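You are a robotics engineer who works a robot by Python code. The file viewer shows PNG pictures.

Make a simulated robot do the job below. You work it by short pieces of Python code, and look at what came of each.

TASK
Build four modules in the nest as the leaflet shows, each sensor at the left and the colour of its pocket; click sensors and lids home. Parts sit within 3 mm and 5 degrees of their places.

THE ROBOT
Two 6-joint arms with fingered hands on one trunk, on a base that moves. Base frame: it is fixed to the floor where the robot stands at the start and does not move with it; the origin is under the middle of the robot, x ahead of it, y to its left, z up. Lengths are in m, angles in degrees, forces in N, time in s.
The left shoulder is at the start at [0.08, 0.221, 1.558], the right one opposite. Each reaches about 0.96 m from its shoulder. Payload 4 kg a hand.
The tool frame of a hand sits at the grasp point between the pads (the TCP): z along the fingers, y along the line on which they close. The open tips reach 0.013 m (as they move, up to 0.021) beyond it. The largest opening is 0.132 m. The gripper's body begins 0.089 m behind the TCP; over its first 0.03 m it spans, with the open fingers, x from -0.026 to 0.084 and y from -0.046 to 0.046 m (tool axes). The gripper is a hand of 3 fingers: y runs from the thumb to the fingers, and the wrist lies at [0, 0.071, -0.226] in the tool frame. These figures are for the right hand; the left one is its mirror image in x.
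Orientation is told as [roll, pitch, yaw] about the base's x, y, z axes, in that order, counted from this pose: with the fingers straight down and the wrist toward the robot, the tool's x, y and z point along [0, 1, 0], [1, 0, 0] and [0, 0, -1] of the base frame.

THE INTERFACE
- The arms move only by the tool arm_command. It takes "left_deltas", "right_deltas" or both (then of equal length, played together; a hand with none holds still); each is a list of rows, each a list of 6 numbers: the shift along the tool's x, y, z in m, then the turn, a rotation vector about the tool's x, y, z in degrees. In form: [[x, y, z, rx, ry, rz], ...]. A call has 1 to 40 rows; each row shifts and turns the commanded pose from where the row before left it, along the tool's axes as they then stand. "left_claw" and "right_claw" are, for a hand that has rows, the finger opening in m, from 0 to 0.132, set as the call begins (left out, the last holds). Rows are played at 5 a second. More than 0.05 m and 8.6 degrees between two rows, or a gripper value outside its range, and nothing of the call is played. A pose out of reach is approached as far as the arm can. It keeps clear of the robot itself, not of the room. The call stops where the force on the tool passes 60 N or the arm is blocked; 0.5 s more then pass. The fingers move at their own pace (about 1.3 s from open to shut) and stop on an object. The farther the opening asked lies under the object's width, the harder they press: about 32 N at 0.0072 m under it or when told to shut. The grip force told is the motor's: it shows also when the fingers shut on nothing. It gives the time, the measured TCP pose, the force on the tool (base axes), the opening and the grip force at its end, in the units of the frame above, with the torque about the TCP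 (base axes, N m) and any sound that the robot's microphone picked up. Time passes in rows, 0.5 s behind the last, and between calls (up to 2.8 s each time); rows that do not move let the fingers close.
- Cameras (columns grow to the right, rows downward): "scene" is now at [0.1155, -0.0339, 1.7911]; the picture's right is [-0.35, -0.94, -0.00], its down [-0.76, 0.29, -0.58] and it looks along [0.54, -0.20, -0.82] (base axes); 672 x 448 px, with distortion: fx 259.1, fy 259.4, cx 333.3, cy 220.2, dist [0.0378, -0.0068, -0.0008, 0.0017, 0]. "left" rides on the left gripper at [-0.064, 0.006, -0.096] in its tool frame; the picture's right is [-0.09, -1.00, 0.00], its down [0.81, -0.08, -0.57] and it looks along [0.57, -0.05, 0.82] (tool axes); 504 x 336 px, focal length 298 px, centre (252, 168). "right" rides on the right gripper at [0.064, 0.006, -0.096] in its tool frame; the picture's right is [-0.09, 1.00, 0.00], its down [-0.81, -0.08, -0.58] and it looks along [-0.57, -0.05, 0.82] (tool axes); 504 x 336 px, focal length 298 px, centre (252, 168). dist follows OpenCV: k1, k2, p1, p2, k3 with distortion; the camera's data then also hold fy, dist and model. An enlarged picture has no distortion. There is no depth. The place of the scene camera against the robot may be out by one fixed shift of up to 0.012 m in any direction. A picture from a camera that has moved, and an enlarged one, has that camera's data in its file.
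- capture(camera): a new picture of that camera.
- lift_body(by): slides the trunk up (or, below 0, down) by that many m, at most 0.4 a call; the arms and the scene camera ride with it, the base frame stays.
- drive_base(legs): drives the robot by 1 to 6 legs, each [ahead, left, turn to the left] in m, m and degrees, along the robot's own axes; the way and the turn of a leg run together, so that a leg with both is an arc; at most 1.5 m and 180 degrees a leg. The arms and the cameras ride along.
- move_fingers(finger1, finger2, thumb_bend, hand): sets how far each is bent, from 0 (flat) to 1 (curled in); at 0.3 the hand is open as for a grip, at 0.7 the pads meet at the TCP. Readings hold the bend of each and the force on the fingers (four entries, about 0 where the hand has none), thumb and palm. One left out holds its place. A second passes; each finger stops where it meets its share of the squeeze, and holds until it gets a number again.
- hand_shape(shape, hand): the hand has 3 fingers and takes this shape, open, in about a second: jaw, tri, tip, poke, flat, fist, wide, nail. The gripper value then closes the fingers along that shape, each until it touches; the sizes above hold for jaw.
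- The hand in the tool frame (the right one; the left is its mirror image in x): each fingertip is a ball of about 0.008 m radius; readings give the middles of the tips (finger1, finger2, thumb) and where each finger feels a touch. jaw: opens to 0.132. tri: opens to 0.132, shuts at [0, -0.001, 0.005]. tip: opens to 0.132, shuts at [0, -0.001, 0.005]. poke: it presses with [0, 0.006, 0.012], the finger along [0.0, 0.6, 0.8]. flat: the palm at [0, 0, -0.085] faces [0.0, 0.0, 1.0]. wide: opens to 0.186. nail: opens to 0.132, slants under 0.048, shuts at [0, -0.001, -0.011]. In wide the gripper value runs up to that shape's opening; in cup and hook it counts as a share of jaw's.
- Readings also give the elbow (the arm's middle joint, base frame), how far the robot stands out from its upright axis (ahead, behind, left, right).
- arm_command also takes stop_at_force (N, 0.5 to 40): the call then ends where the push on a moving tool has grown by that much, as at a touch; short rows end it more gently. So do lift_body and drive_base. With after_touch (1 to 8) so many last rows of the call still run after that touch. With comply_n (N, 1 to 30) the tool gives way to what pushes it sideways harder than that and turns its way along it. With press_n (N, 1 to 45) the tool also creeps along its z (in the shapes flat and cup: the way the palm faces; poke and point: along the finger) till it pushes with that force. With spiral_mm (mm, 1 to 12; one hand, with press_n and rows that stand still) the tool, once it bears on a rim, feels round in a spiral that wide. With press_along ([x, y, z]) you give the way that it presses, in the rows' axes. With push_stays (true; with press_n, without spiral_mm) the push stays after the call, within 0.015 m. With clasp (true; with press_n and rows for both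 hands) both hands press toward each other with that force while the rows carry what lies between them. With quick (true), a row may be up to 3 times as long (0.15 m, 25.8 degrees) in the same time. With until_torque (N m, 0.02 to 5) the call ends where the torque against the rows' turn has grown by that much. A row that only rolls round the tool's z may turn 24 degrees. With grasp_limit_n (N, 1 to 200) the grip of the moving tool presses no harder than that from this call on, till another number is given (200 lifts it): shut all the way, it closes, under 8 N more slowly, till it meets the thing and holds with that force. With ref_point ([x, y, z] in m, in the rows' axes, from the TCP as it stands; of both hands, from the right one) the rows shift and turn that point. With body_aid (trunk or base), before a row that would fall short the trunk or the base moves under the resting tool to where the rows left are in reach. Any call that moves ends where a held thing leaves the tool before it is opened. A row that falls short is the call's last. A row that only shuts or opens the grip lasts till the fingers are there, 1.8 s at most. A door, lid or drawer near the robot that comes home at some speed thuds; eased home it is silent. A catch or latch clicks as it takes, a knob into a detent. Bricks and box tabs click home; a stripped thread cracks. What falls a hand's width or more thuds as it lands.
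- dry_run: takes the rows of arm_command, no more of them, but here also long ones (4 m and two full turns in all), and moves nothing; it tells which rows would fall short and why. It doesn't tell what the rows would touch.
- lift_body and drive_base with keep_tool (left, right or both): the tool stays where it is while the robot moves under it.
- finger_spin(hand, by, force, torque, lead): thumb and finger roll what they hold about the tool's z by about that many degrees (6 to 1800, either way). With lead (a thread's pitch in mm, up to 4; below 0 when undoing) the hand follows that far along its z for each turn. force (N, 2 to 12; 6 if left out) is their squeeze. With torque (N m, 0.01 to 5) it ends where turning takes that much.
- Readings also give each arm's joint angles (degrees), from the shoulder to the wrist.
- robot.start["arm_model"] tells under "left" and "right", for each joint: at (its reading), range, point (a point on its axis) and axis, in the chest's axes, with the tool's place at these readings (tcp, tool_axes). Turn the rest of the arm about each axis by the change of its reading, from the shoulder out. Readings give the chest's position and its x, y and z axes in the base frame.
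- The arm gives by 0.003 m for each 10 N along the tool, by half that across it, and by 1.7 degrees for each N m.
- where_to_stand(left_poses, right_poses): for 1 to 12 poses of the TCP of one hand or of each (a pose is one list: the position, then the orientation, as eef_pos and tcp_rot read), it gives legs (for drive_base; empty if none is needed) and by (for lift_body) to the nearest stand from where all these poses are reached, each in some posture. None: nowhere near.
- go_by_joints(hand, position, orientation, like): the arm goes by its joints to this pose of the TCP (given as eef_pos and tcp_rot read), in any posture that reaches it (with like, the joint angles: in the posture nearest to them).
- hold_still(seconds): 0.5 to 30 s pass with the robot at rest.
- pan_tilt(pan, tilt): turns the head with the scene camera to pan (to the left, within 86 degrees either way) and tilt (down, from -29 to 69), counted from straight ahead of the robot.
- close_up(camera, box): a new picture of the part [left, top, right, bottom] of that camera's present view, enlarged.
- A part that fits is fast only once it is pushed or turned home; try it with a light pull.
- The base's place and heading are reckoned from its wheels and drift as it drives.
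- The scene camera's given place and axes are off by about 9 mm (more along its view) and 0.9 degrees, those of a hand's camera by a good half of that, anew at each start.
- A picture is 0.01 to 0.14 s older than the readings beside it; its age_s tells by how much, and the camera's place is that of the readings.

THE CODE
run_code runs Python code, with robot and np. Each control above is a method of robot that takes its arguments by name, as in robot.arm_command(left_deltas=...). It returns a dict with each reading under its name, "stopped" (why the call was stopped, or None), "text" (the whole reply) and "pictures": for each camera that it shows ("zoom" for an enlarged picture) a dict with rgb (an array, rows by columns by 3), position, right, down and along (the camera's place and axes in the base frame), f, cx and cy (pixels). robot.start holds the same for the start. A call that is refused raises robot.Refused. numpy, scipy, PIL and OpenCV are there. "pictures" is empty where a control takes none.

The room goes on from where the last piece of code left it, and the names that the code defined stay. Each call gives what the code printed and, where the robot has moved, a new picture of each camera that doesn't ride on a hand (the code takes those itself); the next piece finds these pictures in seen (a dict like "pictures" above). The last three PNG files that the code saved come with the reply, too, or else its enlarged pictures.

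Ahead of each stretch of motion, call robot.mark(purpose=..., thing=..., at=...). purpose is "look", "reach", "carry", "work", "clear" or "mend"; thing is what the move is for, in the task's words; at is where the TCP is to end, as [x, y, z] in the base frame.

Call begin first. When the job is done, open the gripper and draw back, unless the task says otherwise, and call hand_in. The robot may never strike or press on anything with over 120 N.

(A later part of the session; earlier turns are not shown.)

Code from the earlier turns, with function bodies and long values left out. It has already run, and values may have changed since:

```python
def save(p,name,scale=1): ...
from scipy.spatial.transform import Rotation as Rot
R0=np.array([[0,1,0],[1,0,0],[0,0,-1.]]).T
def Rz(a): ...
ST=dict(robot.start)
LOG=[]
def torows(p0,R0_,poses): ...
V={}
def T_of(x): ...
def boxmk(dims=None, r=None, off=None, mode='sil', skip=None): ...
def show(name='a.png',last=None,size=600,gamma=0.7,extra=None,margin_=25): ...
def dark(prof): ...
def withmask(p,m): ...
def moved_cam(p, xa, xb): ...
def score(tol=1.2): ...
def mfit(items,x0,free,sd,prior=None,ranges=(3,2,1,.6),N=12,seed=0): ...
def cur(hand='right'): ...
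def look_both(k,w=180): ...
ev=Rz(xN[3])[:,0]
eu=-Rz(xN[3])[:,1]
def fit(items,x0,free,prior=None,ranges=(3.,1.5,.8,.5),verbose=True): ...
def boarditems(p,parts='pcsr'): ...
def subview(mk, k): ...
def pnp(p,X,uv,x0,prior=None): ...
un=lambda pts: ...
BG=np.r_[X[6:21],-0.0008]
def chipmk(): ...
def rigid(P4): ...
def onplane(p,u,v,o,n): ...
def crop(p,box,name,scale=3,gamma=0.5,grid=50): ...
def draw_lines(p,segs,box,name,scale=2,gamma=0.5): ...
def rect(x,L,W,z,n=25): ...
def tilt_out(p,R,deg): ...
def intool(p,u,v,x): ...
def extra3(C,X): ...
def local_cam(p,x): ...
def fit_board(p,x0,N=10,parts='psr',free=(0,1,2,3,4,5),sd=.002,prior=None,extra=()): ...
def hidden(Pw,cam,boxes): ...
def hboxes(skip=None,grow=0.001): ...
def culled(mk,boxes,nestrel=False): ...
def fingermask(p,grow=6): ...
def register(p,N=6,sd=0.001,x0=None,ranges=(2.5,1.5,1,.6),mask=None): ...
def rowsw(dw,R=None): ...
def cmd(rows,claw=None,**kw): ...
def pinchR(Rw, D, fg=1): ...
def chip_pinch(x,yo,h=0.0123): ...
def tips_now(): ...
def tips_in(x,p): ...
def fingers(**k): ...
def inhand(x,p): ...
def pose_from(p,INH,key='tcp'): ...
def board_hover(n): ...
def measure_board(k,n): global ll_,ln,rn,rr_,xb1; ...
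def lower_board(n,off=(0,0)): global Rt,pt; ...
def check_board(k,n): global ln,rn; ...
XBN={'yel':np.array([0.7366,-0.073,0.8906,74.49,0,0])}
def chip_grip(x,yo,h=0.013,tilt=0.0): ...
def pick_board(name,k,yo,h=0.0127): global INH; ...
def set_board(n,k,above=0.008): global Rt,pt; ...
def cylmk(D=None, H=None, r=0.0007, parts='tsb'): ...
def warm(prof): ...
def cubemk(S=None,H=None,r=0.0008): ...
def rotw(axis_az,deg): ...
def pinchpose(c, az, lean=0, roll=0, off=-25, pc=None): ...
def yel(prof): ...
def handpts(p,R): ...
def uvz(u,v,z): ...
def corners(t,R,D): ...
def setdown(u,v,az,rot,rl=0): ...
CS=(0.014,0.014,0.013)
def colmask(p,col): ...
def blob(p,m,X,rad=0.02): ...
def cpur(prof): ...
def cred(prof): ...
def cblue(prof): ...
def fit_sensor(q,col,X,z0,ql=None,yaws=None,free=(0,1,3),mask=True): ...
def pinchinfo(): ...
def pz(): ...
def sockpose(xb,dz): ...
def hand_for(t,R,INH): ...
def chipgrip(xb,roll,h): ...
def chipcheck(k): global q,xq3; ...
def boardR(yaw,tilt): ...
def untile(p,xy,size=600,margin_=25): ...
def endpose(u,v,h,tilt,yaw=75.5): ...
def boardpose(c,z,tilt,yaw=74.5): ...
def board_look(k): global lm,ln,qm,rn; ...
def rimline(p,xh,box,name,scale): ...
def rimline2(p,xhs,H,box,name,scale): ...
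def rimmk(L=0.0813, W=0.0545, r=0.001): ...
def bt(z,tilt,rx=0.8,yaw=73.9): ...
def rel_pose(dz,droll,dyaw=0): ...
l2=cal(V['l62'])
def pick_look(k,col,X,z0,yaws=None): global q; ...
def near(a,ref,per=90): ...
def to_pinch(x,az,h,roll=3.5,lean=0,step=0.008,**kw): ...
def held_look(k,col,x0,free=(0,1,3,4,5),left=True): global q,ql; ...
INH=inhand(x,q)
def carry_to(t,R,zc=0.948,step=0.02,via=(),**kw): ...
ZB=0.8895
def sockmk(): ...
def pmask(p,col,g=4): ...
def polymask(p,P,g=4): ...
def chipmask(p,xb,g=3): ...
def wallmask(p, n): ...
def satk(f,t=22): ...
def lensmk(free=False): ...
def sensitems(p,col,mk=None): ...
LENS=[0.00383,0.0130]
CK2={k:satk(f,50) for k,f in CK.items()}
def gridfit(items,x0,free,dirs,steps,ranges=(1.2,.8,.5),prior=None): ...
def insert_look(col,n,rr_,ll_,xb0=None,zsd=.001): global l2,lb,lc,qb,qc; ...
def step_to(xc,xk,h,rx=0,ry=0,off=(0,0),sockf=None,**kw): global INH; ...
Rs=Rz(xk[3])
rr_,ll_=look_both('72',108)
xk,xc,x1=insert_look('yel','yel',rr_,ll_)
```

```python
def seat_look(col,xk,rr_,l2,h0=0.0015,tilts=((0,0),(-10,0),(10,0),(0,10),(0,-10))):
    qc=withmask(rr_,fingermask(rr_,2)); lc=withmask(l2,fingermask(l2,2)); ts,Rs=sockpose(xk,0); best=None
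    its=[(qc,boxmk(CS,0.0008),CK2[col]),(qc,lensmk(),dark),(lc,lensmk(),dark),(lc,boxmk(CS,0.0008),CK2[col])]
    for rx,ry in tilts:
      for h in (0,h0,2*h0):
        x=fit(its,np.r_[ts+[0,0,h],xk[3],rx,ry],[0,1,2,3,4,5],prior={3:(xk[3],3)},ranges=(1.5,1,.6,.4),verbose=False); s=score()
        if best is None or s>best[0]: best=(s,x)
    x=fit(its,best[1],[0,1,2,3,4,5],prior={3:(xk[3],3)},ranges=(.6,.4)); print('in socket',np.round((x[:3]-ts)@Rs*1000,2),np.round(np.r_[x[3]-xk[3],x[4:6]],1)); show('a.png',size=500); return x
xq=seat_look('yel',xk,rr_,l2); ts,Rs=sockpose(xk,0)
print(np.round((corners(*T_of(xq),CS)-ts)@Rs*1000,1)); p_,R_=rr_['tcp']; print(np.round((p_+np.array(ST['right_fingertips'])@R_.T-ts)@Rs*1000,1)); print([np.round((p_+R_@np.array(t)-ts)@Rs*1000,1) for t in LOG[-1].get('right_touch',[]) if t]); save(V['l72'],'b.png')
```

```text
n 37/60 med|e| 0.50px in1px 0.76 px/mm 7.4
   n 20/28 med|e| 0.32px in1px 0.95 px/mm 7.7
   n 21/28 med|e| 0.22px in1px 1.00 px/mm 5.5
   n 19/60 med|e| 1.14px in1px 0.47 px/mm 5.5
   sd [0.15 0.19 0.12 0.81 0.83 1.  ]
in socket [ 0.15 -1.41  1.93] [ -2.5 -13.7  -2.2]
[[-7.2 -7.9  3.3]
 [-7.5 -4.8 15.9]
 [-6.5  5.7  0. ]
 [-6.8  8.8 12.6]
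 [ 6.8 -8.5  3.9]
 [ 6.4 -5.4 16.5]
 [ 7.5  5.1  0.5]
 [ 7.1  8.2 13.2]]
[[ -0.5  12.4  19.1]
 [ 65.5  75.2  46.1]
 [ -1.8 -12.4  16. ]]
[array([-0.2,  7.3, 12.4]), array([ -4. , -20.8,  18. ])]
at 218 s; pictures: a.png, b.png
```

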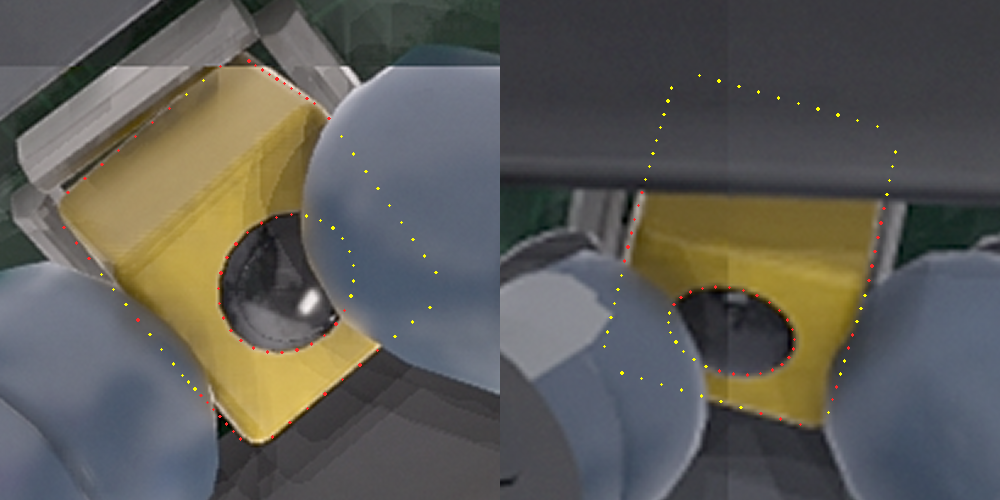

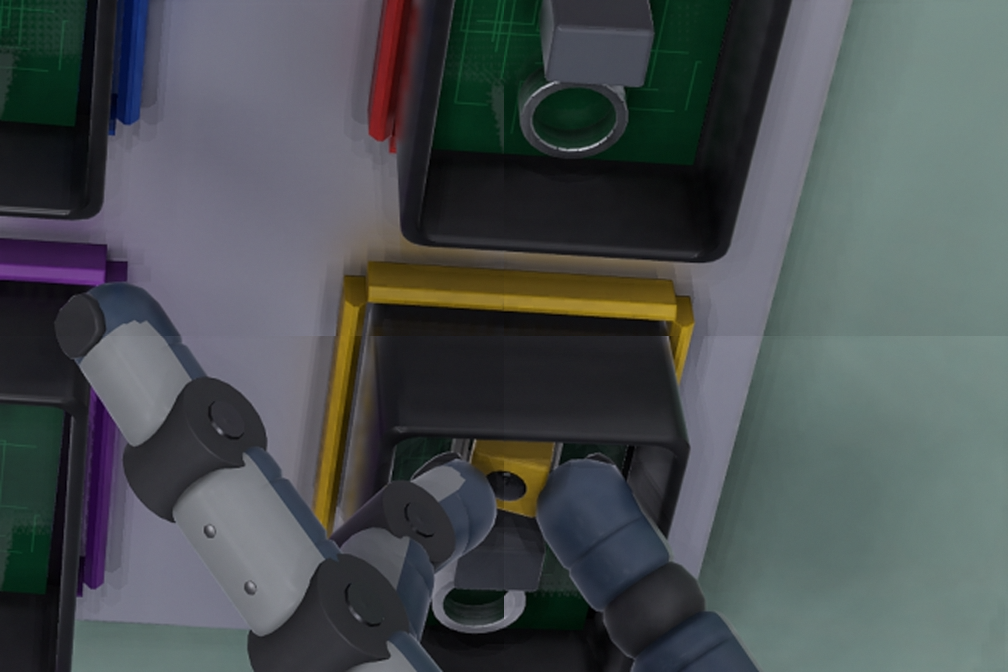

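```python
robot.mark(purpose='work',thing='yellow sensor: press home',at=[0.747,-0.051,0.915])
r=cmd(rowsw([[0,0,0.003],[0,0,0.004]])+[[0.]*6])
rr_,ll_=look_both('73',108)
def sock_look(col,n,rr_,ll_):
    global l2
    xb0=np.r_[XBN[n][:2],ZB,XBN[n][3],0,0]; qb=withmask(rr_,pmask(rr_,col))
    xb=mfit(boarditems(qb,'scr'),xb0,[0,1,2,3],{0:.001,1:.001,2:.001,3:1},prior={2:(ZB,.001)},N=6,ranges=(2.5,1.2,.8,.5))
    lb=withmask(ll_,pmask(ll_,col)); xl=gridfit(boarditems(lb,'r'),xb,[0,1],[ev,eu],[(a/1000,b/1000) for a in range(-6,3,1) for b in (-2,-.5,1)]); l2=moved_cam(ll_,xl,xb)
    print('board',xb,'left sees it at',np.round((xl[:3]-xb[:3])@Rz(xb[3])*1000,2))
    xq=seat_look(col,xb,rr_,l2); ts,Rs=sockpose(xb,0); p_,R_=rr_['tcp']; print('tips',np.round((p_+np.array(ST['right_fingertips'])@R_.T-ts)@Rs*1000,1)[[0,2]]); return xb,xq
xk,xq=sock_look('yel','yel',rr_,ll_); save(V['l73'],'b.png')
```

```text
t 218.9 stopped None | pos [0.7477, -0.0517, 0.9178] rot [1.1, -6.9, 132.7] F [0.5, -0.4, -0.2] open 0.0096 grip 0.5 q [-38.8, -0.2, 0.0, 86.6, -33.3, -88.0, -88.4]
  extra {'right_touch': [[0.0073, 0.0075, 0.0128], None, [0.0042, -0.004, 0.007]], "right joints allow a turn about the tool's z of": [50.0, -70.0]}
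  tips [[0.012, 0.0088, 0.0038], [-0.0118, 0.1016, -0.0116], [-0.0004, -0.0115, 0.0057]] ff [0.6, 0.0, 0.0, 0.1, 0.6, 0.0]
  best 83
   n 26/56 med|e| 0.47px in1px 0.65 px/mm 6.7
   n 35/42 med|e| 1.26px in1px 0.31 px/mm 7.6
   n 48/48 med|e| 0.32px in1px 0.98 px/mm 8.2
   sd [0.11 0.09 0.4  0.23]
   n 19/48 med|e| 0.50px in1px 0.95 px/mm 5.2
   sd [0.22 0.24]
board [ 0.7372 -0.0746  0.8889 74.6114  0.      0.    ] left sees it at [ 0.31 -1.1   0.  ]
   n 29/60 med|e| 0.65px in1px 0.86 px/mm 7.0
   n 17/28 med|e| 0.90px in1px 0.53 px/mm 7.3
   n 21/60 med|e| 1.18px in1px 0.29 px/mm 5.5
   sd [0.16 0.21 0.33 0.87 0.98 1.27]
in socket [ 0.41 -1.43  4.16] [ -3.7 -12.7   0.1]
tips [[ -2.9  11.7  27.8]
 [ -2.9 -11.8  23.2]]
at 219 s; pictures: scene, a.png, b.png
```

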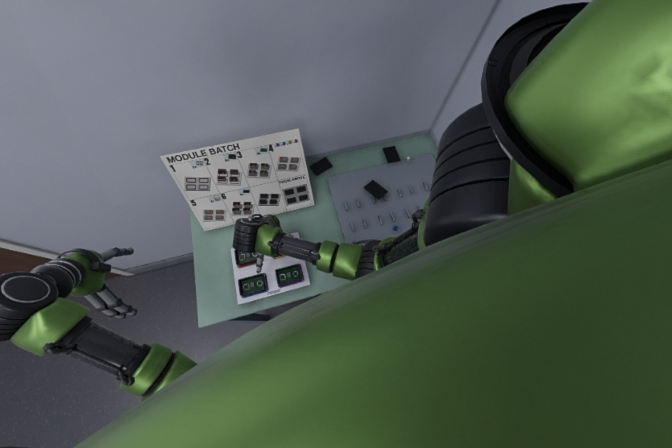

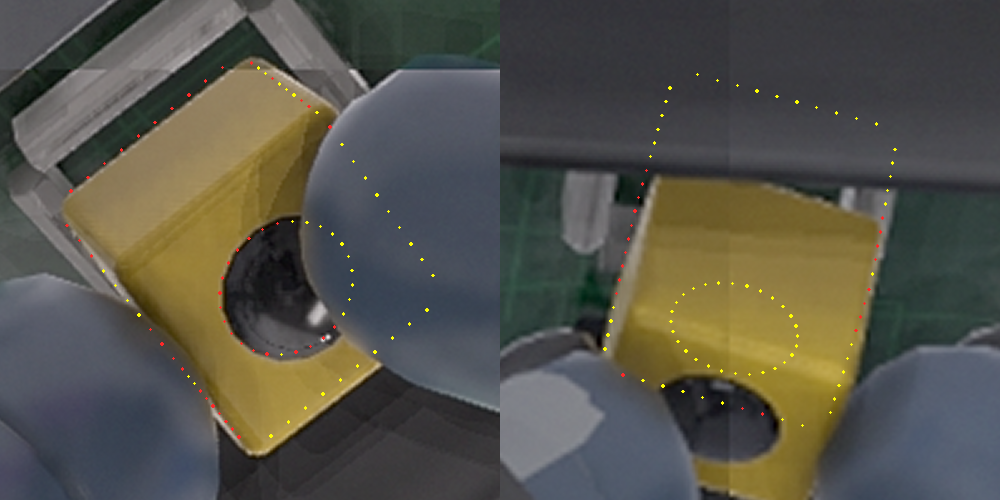

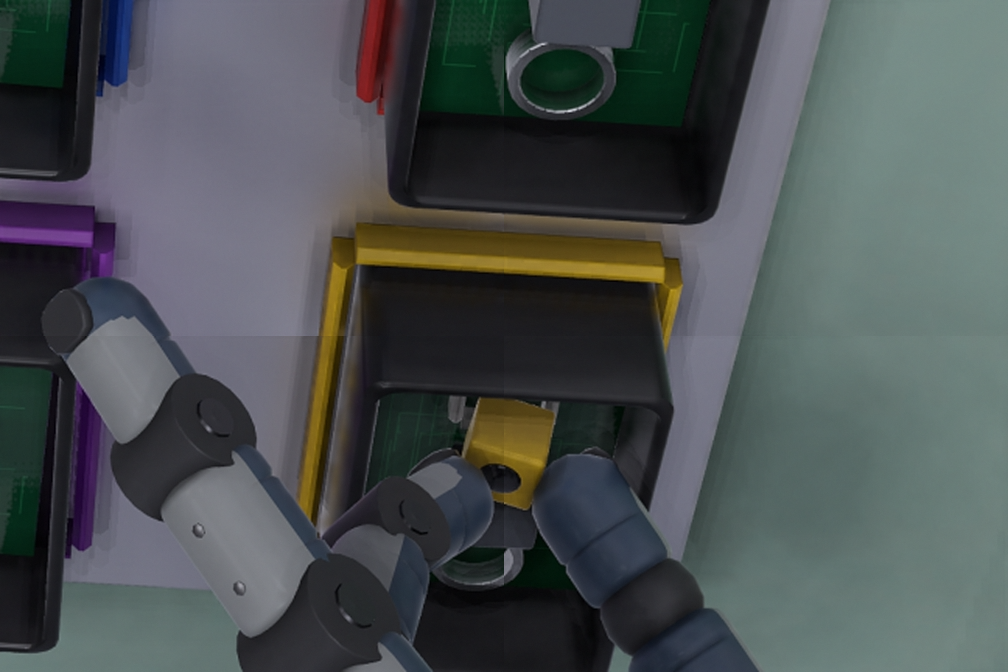

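```python
lb=withmask(ll_,pmask(ll_,'yel')); xl=gridfit(boarditems(lb,'r'),xk,[0,1],[ev,eu],[(a/2000,b/1000) for a in range(-14,4,1) for b in (-2,-1,0,1)]); L2=fit.last; print(np.round((xl[:3]-xk[:3])@Rz(xk[3])*1000,2)); show('b.png',size=400)
l2=moved_cam(ll_,xl,xk)
qb=withmask(rr_,pmask(rr_,'yel')); xk2=fit(boarditems(qb,'s'),xk,[0,1,3],prior={3:(xk[3],0.7)},ranges=(1,.6,.4)); print(np.round((xk2[:3]-xk[:3])@Rz(xk[3])*1000,2),xk2[3]-xk[3])
xq=seat_look('yel',xk2,rr_,l2,h0=0.0043,tilts=((-13,0),(-10,-2),(-16,-2))); ts,Rs=sockpose(xk2,0); print(np.round((corners(*T_of(xq),CS)-ts)@Rs*1000,1)[::2])
```

```text
n 19/48 med|e| 0.50px in1px 0.95 px/mm 5.2
   sd [0.22 0.24]
[ 0.31 -1.1   0.  ]
   n 26/56 med|e| 0.48px in1px 0.85 px/mm 6.7
   sd [0.24 0.13 0.63]
[-0.11 -0.01  0.  ] 0.011316944561841069
   n 44/60 med|e| 0.86px in1px 0.55 px/mm 7.5
   n 19/28 med|e| 0.50px in1px 0.84 px/mm 7.7
   n 21/28 med|e| 0.24px in1px 0.95 px/mm 5.6
   n 41/60 med|e| 1.04px in1px 0.49 px/mm 5.5
   sd [0.13 0.16 0.11 0.82 0.65 0.93]
in socket [-1.43 -0.1   9.01] [ -4.3 -11.7  -2.1]
[[-9.  -6.4 10.2]
 [-7.8  7.3  7.3]
 [ 5.  -7.4 10.7]
 [ 6.1  6.2  7.8]]
at 219 s; pictures: b.png, a.png
```

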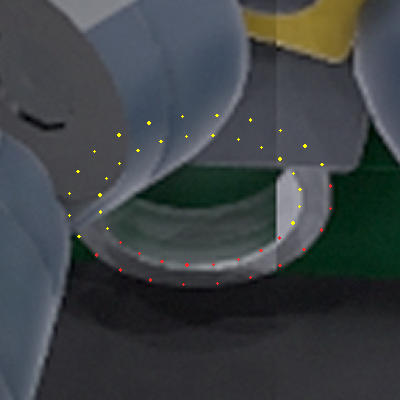

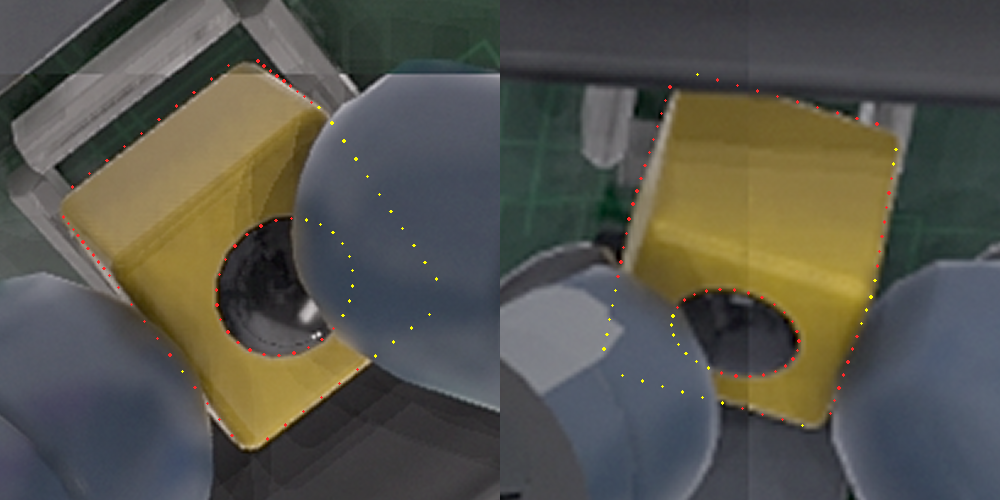

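```python
INH=inhand(xq,rr_); Rt_=Rs@Rot.from_euler('xyz',[xq[4],xq[5],0],degrees=True).as_matrix()@Rz(-1.5)
p0,R_=cur(); P=[hand_for(ts+Rs@np.array([-0.0001,-0.0003,h]),Rt_,INH) for h in (0.0085,0.006,0.004,0.0022)]
r=cmd(torows(p0,R_,P),stop_at_force=2)
rr_,ll_=look_both('74',108); xk,xq=sock_look('yel','yel',rr_,ll_); crop(V['r74'],(600,220,1000,560),'b.png',scale=2.2,gamma=0.7,grid=50)
```

```text
t 220.2 stopped None | pos [0.7466, -0.0503, 0.9116] rot [0.7, -6.9, 135.5] F [-0.6, -0.5, 1.7] open 0.0078 grip 2.2 q [-38.7, -0.4, 0.0, 85.7, -33.2, -85.2, -89.9]
  extra {'right_touch': [[0.0065, 0.0077, 0.0131], None, [-0.0005, -0.0115, 0.0032]], "right joints allow a turn about the tool's z of": [60.0, -70.0]}
  tips [[0.0127, 0.0101, 0.0052], [-0.0118, 0.1016, -0.0116], [-0.0002, -0.0105, 0.0028]] ff [1.7, 0.0, 0.1, 0.0, 3.0, 0.0]
  best 72
   n 22/56 med|e| 1.19px in1px 0.41 px/mm 7.0
   n 30/42 med|e| 1.25px in1px 0.30 px/mm 8.1
   n 48/48 med|e| 0.38px in1px 1.00 px/mm 8.8
   sd [0.12 0.1  0.38 0.28]
   n 28/48 med|e| 0.39px in1px 0.86 px/mm 5.2
   sd [0.15 0.21]
board [ 0.7383 -0.0733  0.889  74.4781  0.      0.    ] left sees it at [-1.09 -0.7   0.  ]
   n 23/60 med|e| 0.64px in1px 0.61 px/mm 7.4
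   n 17/28 med|e| 0.37px in1px 1.00 px/mm 7.8
   n 19/28 med|e| 0.27px in1px 0.95 px/mm 5.5
   n 19/60 med|e| 1.01px in1px 0.47 px/mm 5.5
   sd [0.18 0.22 0.13 1.23 0.89 1.25]
in socket [-0.37 -1.2   3.23] [ -0.6 -20.2  -4. ]
tips [[ -3.   13.1  19.3]
 [ -1.7 -11.3  19.1]]
at 220 s; pictures: scene, a.png, b.png
```

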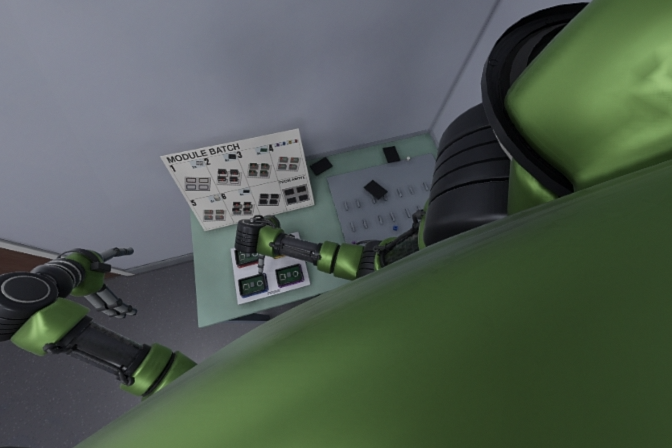

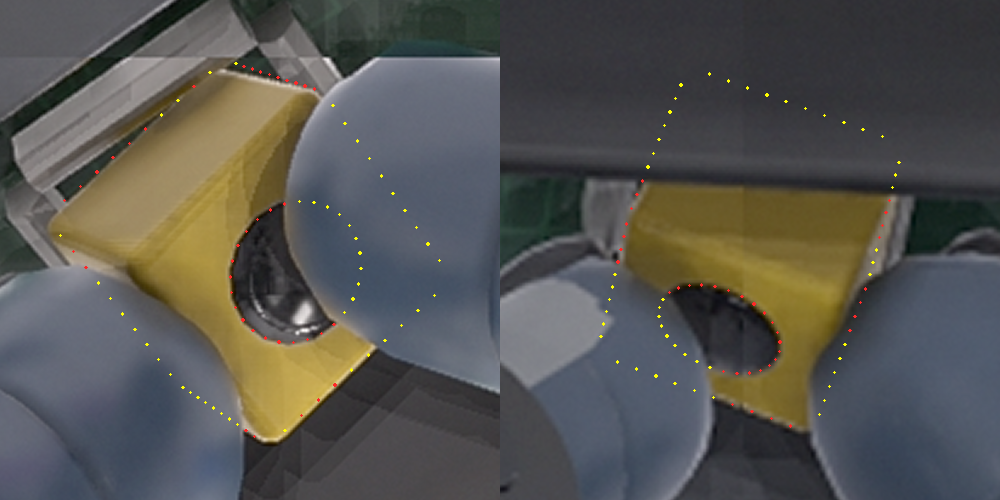

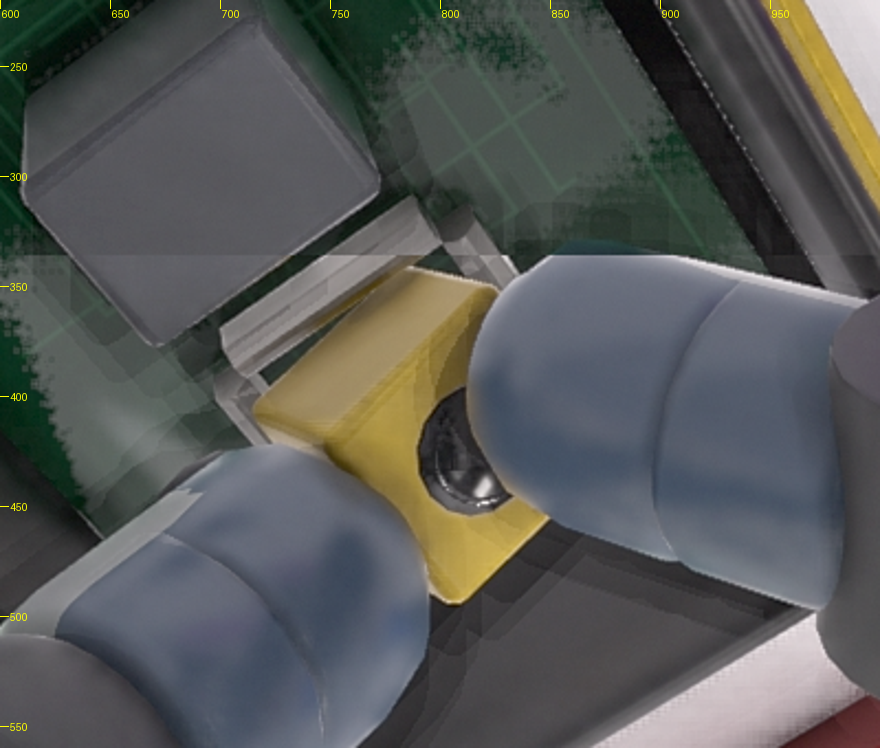

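```python
Rs=Rz(xk[3])
r=cmd(rowsw([Rs@[0.0002,0.0008,0.0015],Rs@[0.0002,0.0022,0.0]]))
rr_,ll_=look_both('75',108)
def sock_look(col,n,rr_,ll_,**k):
    global l2
    xb0=np.r_[XBN[n][:2],ZB,XBN[n][3],0,0]; qb=withmask(rr_,pmask(rr_,col))
    xb=mfit(boarditems(qb,'scr'),xb0,[0,1,2,3],{0:.001,1:.001,2:.001,3:1},prior={2:(ZB,.001)},N=6,ranges=(2.5,1.2,.8,.5))
    lb=withmask(ll_,pmask(ll_,col)); xl=gridfit(boarditems(lb,'r'),xb,[0,1],[ev,eu],[(a/1000,b/1000) for a in range(-6,3,1) for b in (-2,-.5,1)]); l2=moved_cam(ll_,xl,xb)
    print('board',xb,'left sees it at',np.round((xl[:3]-xb[:3])@Rz(xb[3])*1000,2))
    xq=seat_look(col,xb,rr_,l2,**k); ts,Rs=sockpose(xb,0); p_,R_=rr_['tcp']; print('tips',np.round((p_+np.array(ST['right_fingertips'])@R_.T-ts)@Rs*1000,1)[[0,2]])
    print('bottom corners',np.round((corners(*T_of(xq),CS)-ts)@Rs*1000,1)[::2].tolist()); return xb,xq
xk,xq=sock_look('yel','yel',rr_,ll_,h0=0.0025,tilts=((-15,0),(-22,-3),(-28,-3))); crop(V['r75'],(600,220,1000,560),'b.png',scale=2.2,gamma=0.7,grid=50)
```

```text
t 220.9 stopped None | pos [0.7454, -0.0493, 0.9131] rot [0.7, -6.9, 135.5] F [-0.4, -0.3, -0.4] open 0.0079 grip 1.3 q [-39.2, -0.6, 0.0, 86.1, -33.2, -85.5, -89.6]
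  extra {'right_touch': [[0.0071, 0.008, 0.0132], None, [0.0036, -0.0043, 0.0067]], "right joints allow a turn about the tool's z of": [60.0, -70.0]}
  tips [[0.0127, 0.0101, 0.0052], [-0.0118, 0.1016, -0.0116], [-0.0002, -0.0105, 0.0028]] ff [1.5, 0.1, 0.0, 0.0, 1.4, 0.0]
  best 74
   n 24/56 med|e| 1.11px in1px 0.42 px/mm 6.9
   n 30/42 med|e| 1.12px in1px 0.33 px/mm 8.0
   n 46/48 med|e| 0.44px in1px 0.80 px/mm 8.7
   sd [0.13 0.1  0.4  0.28]
   n 31/48 med|e| 0.32px in1px 0.87 px/mm 5.2
   sd [0.13 0.2 ]
board [ 0.7369 -0.0733  0.8886 74.6537  0.      0.    ] left sees it at [-0.35 -1.44  0.  ]
   n 24/60 med|e| 0.39px in1px 0.79 px/mm 7.4
   n 17/28 med|e| 0.47px in1px 0.88 px/mm 7.8
   n 20/28 med|e| 0.23px in1px 0.85 px/mm 5.6
   n 20/60 med|e| 0.80px in1px 0.75 px/mm 5.5
   sd [0.17 0.18 0.13 1.17 0.86 1.11]
in socket [-0.4   0.33  4.4 ] [ -0.1 -22.   -3.2]
tips [[-2.7 15.1 20.4]
 [-1.5 -9.3 20.1]]
bottom corners [[-7.6, -6.1, 6.6], [-7.2, 6.8, 1.4], [6.4, -6.2, 7.4], [6.7, 6.8, 2.2]]
at 221 s; pictures: scene, a.png, b.png
```

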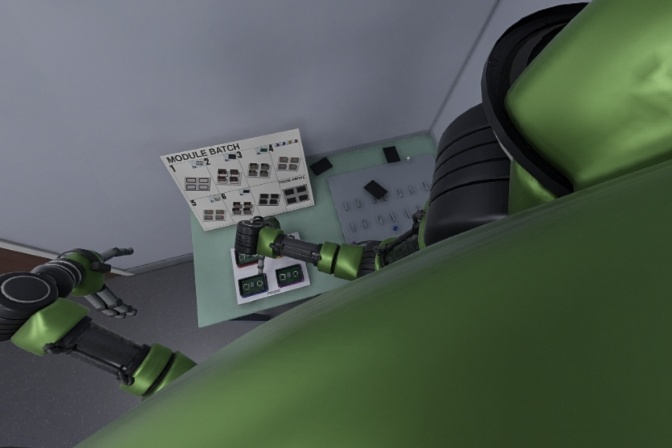

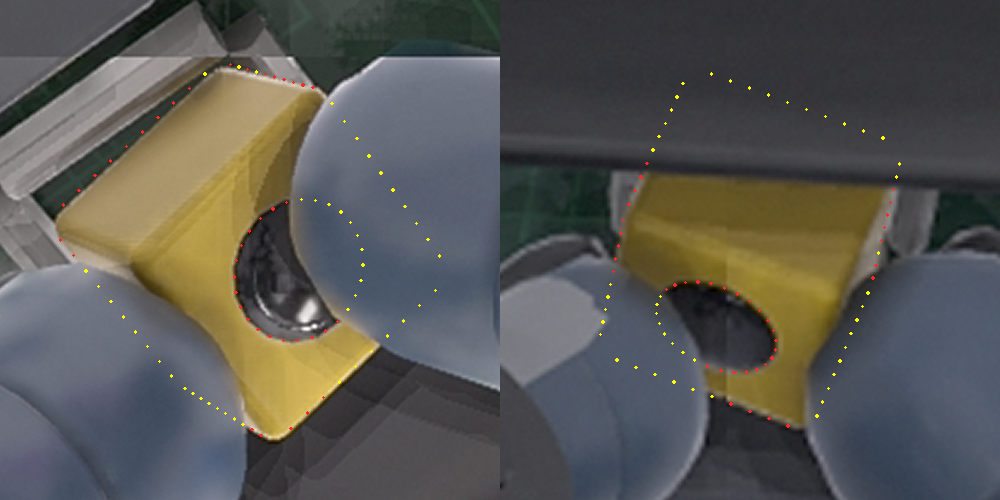

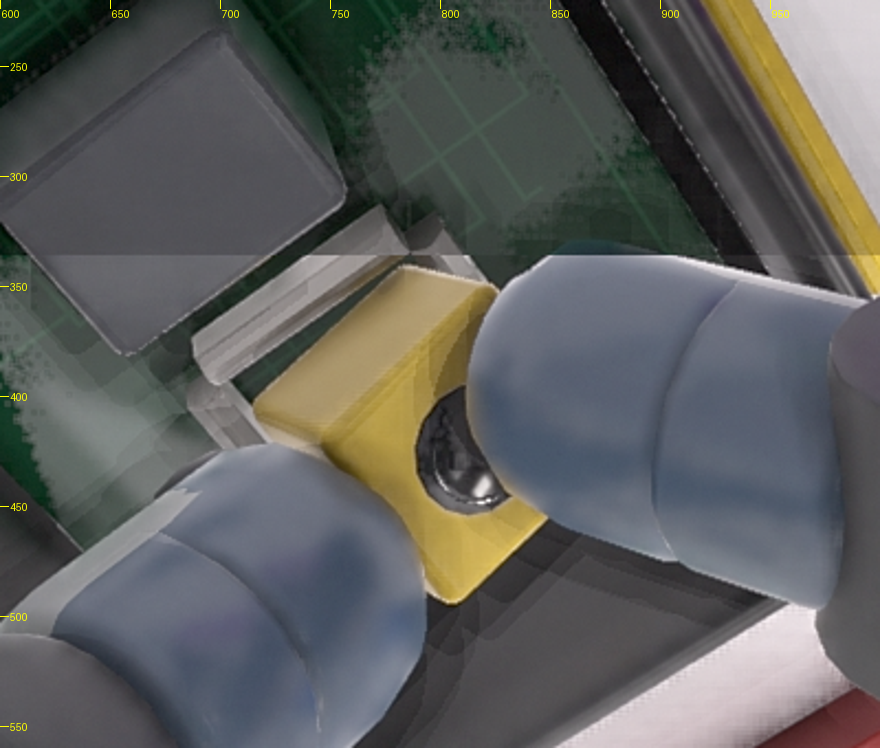

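```python
r=fingers(finger1=0.69,thumb_bend=0.668)
rr_,ll_=look_both('76',108); xk,xq=sock_look('yel','yel',rr_,ll_,h0=0.0012,tilts=((0,0),(-7,0),(-14,0),(-20,-2))); crop(V['r76'],(600,220,1000,560),'b.png',scale=2.2,gamma=0.7,grid=50)
```

```text
t 222.1 stopped None | pos [0.7452, -0.049, 0.9135] rot [0.7, -6.9, 135.5] F [-0.1, -0.4, 0.1] open 0.0116 grip 0.8 q [-39.2, -0.6, 0.0, 86.1, -33.2, -85.6, -89.6]
  extra {'left_mean force': [-0.22, -0.13, 0.11], 'right_mean force': [-0.51, 0.26, 0.45], 'right_touch': [None, None, [-0.0033, -0.0244, 0.0026]]}
  tips [[0.0117, 0.0093, 0.0048], [-0.0118, 0.1016, -0.0116], [0.0002, -0.0143, 0.0041]] bend [0.69, 0.03, 0.66] ff [0.0, 0.0, 0.0, 0.0, 1.5, 0.0]
  best 66
   n 20/56 med|e| 0.90px in1px 0.55 px/mm 6.9
   n 27/42 med|e| 2.01px in1px 0.19 px/mm 8.0
   n 47/48 med|e| 0.42px in1px 0.87 px/mm 8.7
   sd [0.15 0.1  0.41 0.35]
   n 31/48 med|e| 0.39px in1px 0.81 px/mm 5.2
   sd [0.14 0.21]
board [ 0.7369 -0.0733  0.8891 74.8447  0.      0.    ] left sees it at [-0.79 -1.39  0.  ]
   n 35/60 med|e| 0.75px in1px 0.60 px/mm 7.3
   n 24/28 med|e| 0.56px in1px 0.75 px/mm 7.6
   n 28/28 med|e| 0.39px in1px 0.79 px/mm 5.5
   n 29/60 med|e| 0.87px in1px 0.72 px/mm 5.5
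   sd [0.13 0.21 0.12 0.86 0.71 1.09]
in socket [-0.59 -0.9   2.48] [ -0.7 -16.3   1.3]
tips [[ -2.   14.3  20.6]
 [ -3.5 -11.9  18.3]]
bottom corners [[-7.6, -7.5, 4.6], [-7.5, 5.9, 0.7], [6.4, -7.7, 4.3], [6.5, 5.7, 0.4]]
at 222 s; pictures: scene, a.png, b.png
```

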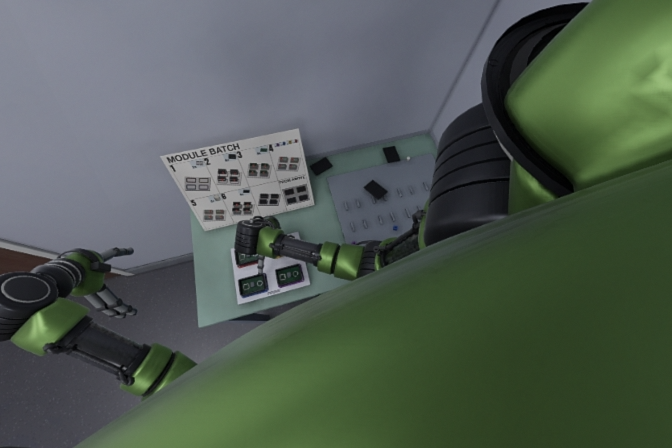

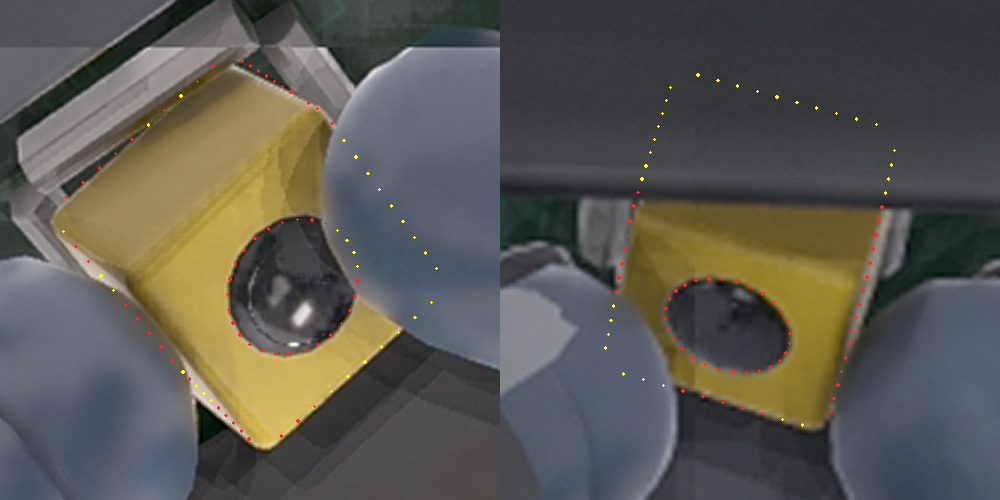

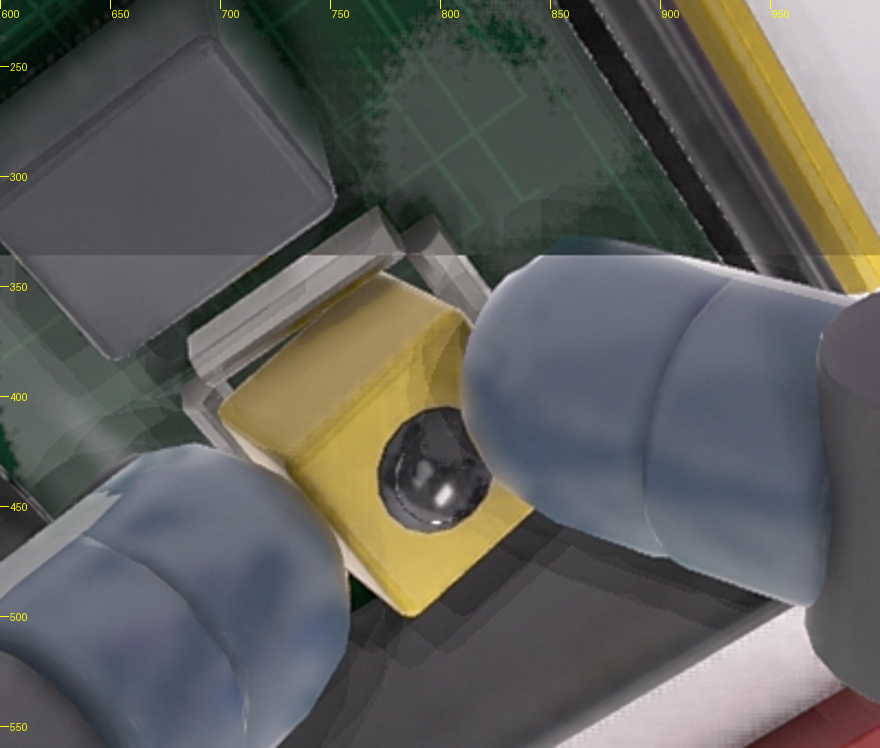

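```python
r=cmd(rowsw([[0,0,0.003],Rs@[0.001,-0.001,0.005]]))
rr_,ll_=look_both('77',108); xk,xq=sock_look('yel','yel',rr_,ll_,h0=0.001,tilts=((0,0),(-7,0),(-14,0))); crop(V['r77'],(600,180,1000,520),'b.png',scale=2.2,gamma=0.7,grid=50)
```

```text
t 223.2 stopped None | pos [0.7463, -0.048, 0.9205] rot [0.7, -6.9, 135.5] F [-0.6, -0.5, 0.7] open 0.0124 grip 0.1 q [-39.1, -0.7, 0.0, 87.6, -33.2, -86.8, -90.5]
  extra {"right joints allow a turn about the tool's z of": [50.0, -70.0]}
  tips [[0.0117, 0.0093, 0.0048], [-0.0118, 0.1016, -0.0116], [0.0002, -0.0143, 0.0041]] ff [0.0, 0.0, 0.0, 0.1, 0.0, 0.0]
  best 88
   n 33/56 med|e| 0.65px in1px 0.79 px/mm 6.6
   n 34/42 med|e| 1.48px in1px 0.21 px/mm 7.5
   n 48/48 med|e| 0.33px in1px 0.98 px/mm 8.2
   sd [0.1  0.09 0.4  0.2 ]
   n 13/48 med|e| 0.33px in1px 0.92 px/mm 5.2
   sd [0.3  0.26]
board [ 0.7363 -0.0724  0.8888 75.8163  0.      0.    ] left sees it at [-0.72 -0.71  0.  ]
   n 34/60 med|e| 0.47px in1px 0.79 px/mm 6.9
   n 19/28 med|e| 0.39px in1px 0.84 px/mm 7.1
   n 28/28 med|e| 0.53px in1px 0.96 px/mm 5.5
   n 35/60 med|e| 0.63px in1px 0.69 px/mm 5.5
   sd [0.14 0.17 0.1  0.98 0.73 0.95]
in socket [-0.9  -0.01  1.51] [0.2 0.8 3.5]
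tips [[ -1.5  11.3  29.7]
 [ -3.4 -14.8  27.3]]
bottom corners [[-7.9, -7.0, 1.8], [-7.9, 7.0, 2.0], [6.1, -7.0, 1.0], [6.1, 7.0, 1.2]]
at 223 s; pictures: scene, a.png, b.png
```

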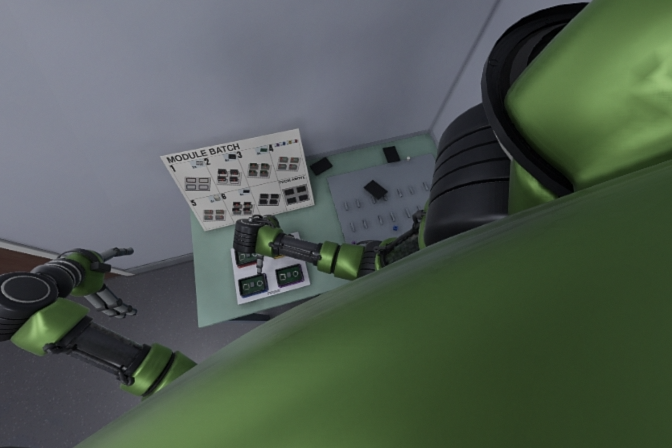

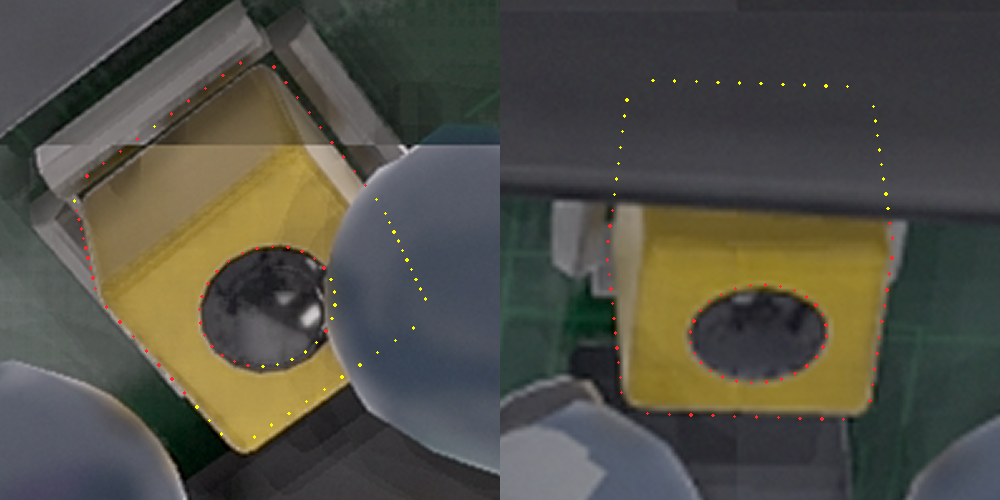

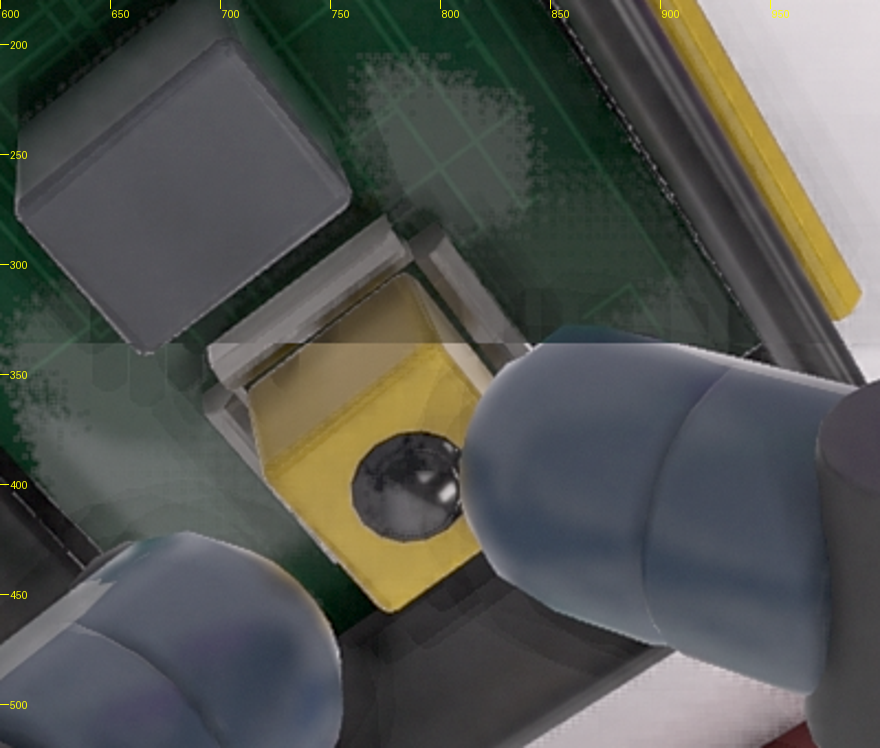

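```python
r=fingers(finger1=0.715,thumb_bend=0.715)
def sounds(r): return [l for l in r['text'].split('\n') if any(w in l.lower() for w in ('sound','click','heard','thud','microph'))]
def press_pose(c,yaw,h):
    T=np.array(ST['right_fingertips']); pc=np.array([0.006,(T[0,1]+T[2,1])/2,0.0045]); R=rotw(yaw-90,2.5)@Rz(yaw)@R0
    return np.r_[c[:2],c[2]+h]-R@pc,R
ts,Rs=sockpose(xk,0); p0,R_=cur()
P=[press_pose(ts,135.5,h) for h in (0.028,0.026,0.024,0.022,0.020,0.018,0.016)]
r=cmd(torows(p0,R_,P),stop_at_force=14,grasp_limit_n=30); print(sounds(r))
rr_,ll_=look_both('78',108); crop(V['r78'],(600,220,1000,560),'b.png',scale=2.2,gamma=0.7,grid=50); save(V['l78'],'c.png')
p_,R_=rr_['tcp']; print(np.round((p_+np.array(ST['right_fingertips'])@R_.T-ts)@Rs*1000,1)[[0,2]],[np.round((p_+R_@np.array(t)-ts)@Rs*1000,1) for t in LOG[-1].get('right_touch',[]) if t])
```

```text
t 224.3 stopped None | pos [0.7464, -0.0479, 0.9203] rot [0.7, -6.9, 135.5] F [0.8, 0.2, -0.3] open 0.0038 grip 0.0 q [-39.2, -0.7, 0.0, 87.6, -33.2, -86.7, -90.4]
  extra {'left_mean force': [0.04, 0.07, -0.16], 'right_mean force': [-0.19, 0.05, 0.09]}
  tips [[0.0124, 0.0071, 0.0045], [-0.0118, 0.1016, -0.0116], [0.0002, -0.0079, 0.0035]] bend [0.71, 0.03, 0.71] ff [0.1, 0.1, 0.0, 0.0, 0.1, 0.0]
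t 226.4 stopped stopped in row 7 (right hand): the force on the tool changed by as much as was asked; the commanded pose now lies on the row's line, as far along as the tool got | pos [0.7465, -0.0457, 0.9162] rot [0.1, -2.0, 135.6] F [-1.8, 0.9, 5.7] open 0.0039 grip 3.0 q [-42.2, -0.4, 0.0, 85.7, -37.9, -86.9, -86.4]
  extra {'right_touch': [None, None, [0.0051, -0.0098, 0.0148]], "right joints allow a turn about the tool's z of": [50.0, -70.0], 'heard': 'snap', 'stopped in row 7 (right hand)': "the force on the tool changed by as much as was asked; the commanded pose now lies on the row's line, as far along as the tool got"}
  tips [[0.0132, 0.0063, 0.0035], [-0.0118, 0.1016, -0.0116], [0.0002, -0.0091, 0.0041]] ff [0.1, 0.0, 0.1, 0.0, 5.5, 0.0]
['heard: snap']
[[ -1.    8.   23.7]
 [  2.5 -11.8  22.5]] [array([-1.9, -9.6, 11.7])]
at 227 s; pictures: scene, b.png, c.png
```

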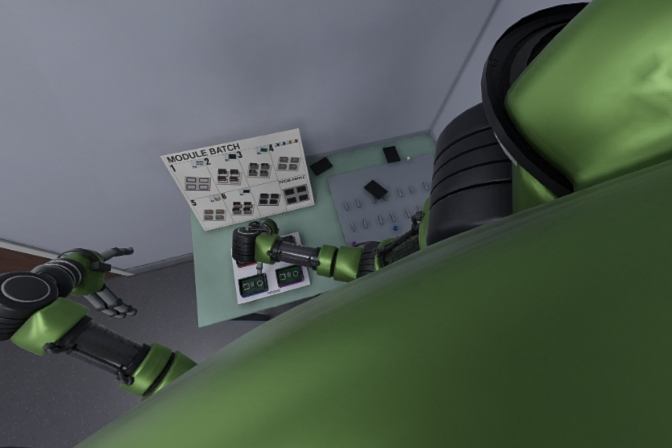

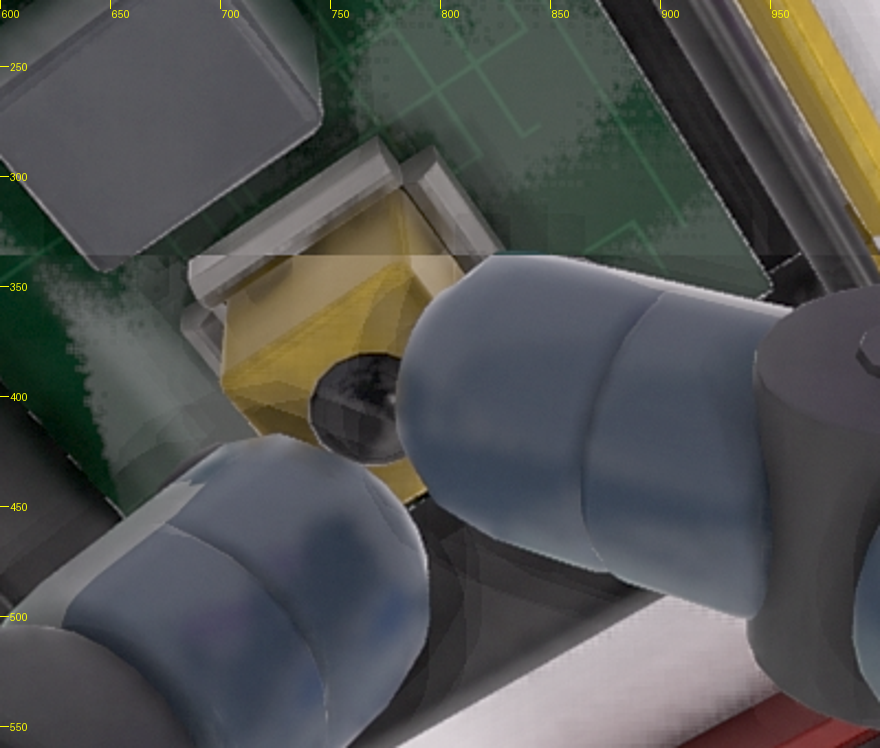

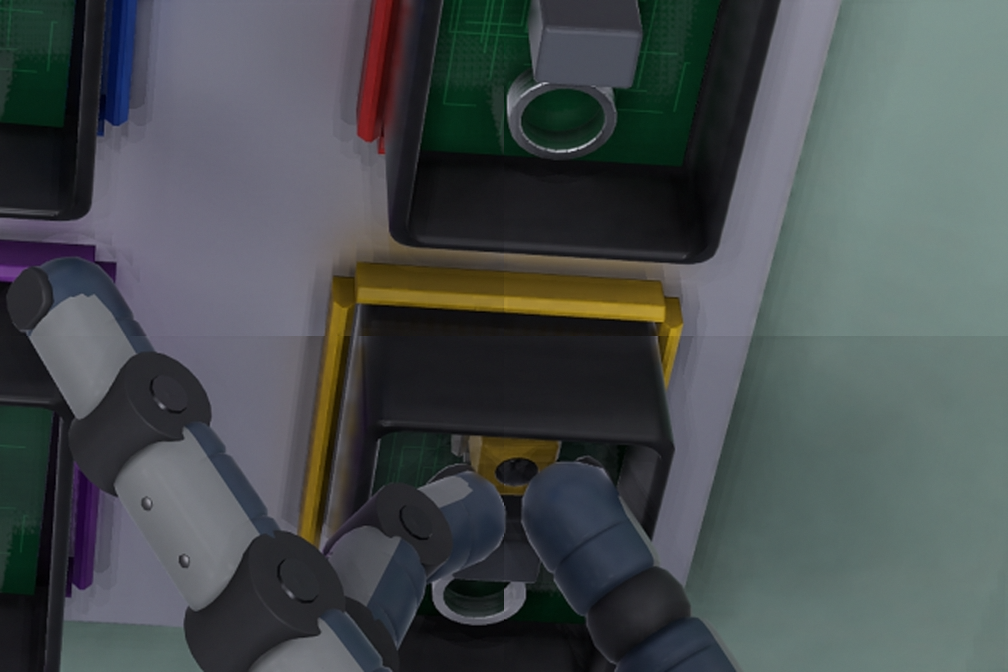

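```python
robot.mark(purpose='clear',thing='yellow sensor',at=[0.746,-0.05,0.94])
r=cmd(rowsw([[0,0,0.007],[0,-0.001,0.011],[0,-0.003,0.007]]))
r=fingers(finger1=0.635,thumb_bend=0.645)
rr_,ll_=look_both('79',108); xk,xq=sock_look('yel','yel',rr_,ll_,h0=0.0007,tilts=((0,0),)); crop(V['r79'],(500,80,1000,480),'b.png',scale=2,gamma=0.7,grid=50)
```

```text
t 228.0 stopped None | pos [0.7459, -0.0511, 0.9386] rot [0.1, -2.3, 135.5] F [-0.2, 0.1, -0.6] open 0.003 grip 0.0 q [-41.8, -1.7, 0.0, 91.1, -37.8, -89.8, -89.2]
  extra {"right joints allow a turn about the tool's z of": [40.0, -70.0]}
  tips [[0.0119, 0.007, 0.0041], [-0.0118, 0.1016, -0.0116], [-0.0003, -0.0084, 0.0035]] ff [0.1, 0.1, 0.0, 0.0, 0.0, 0.1]
t 228.8 stopped None | pos [0.746, -0.0511, 0.9387] rot [0.1, -2.3, 135.5] F [0.3, 0.6, 0.1] open 0.0252 grip 0.2 q [-41.8, -1.7, 0.0, 91.1, -37.8, -89.8, -89.3]
  extra {'left_mean force': [-0.07, 0.28, -0.22], 'right_mean force': [0.12, -0.01, -0.03]}
  tips [[0.0121, 0.0183, 0.0049], [-0.0118, 0.1016, -0.0116], [-0.0003, -0.0191, 0.0039]] bend [0.63, 0.03, 0.64] ff [0.0, 0.0, 0.0, 0.1, 0.1, 0.1]
  best 82
   n 18/56 med|e| 1.06px in1px 0.44 px/mm 5.9
   n 38/42 med|e| 0.96px in1px 0.53 px/mm 6.6
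   n 48/48 med|e| 0.27px in1px 1.00 px/mm 7.0
   sd [0.13 0.09 0.48 0.24]
   n 21/48 med|e| 0.51px in1px 0.81 px/mm 5.2
   sd [0.22 0.25]
board [ 0.7397 -0.073   0.8891 74.7245  0.      0.    ] left sees it at [-1.55 -0.34  0.  ]
   n 46/60 med|e| 0.75px in1px 0.57 px/mm 6.1
   n 28/28 med|e| 0.48px in1px 0.68 px/mm 6.3
   n 28/28 med|e| 0.28px in1px 1.00 px/mm 5.5
   n 32/60 med|e| 0.93px in1px 0.56 px/mm 5.5
   sd [0.15 0.14 0.1  0.9  0.76 0.87]
in socket [-0.74  0.28  0.46] [0.3 1.4 2. ]
tips [[ -0.4  20.8  47.1]
 [ -7.7 -17.9  46.6]]
bottom corners [[-7.7, -6.8, 0.5], [-7.8, 7.2, 0.9], [6.3, -6.7, 0.0], [6.2, 7.3, 0.4]]
at 229 s; pictures: scene, a.png, b.png
```

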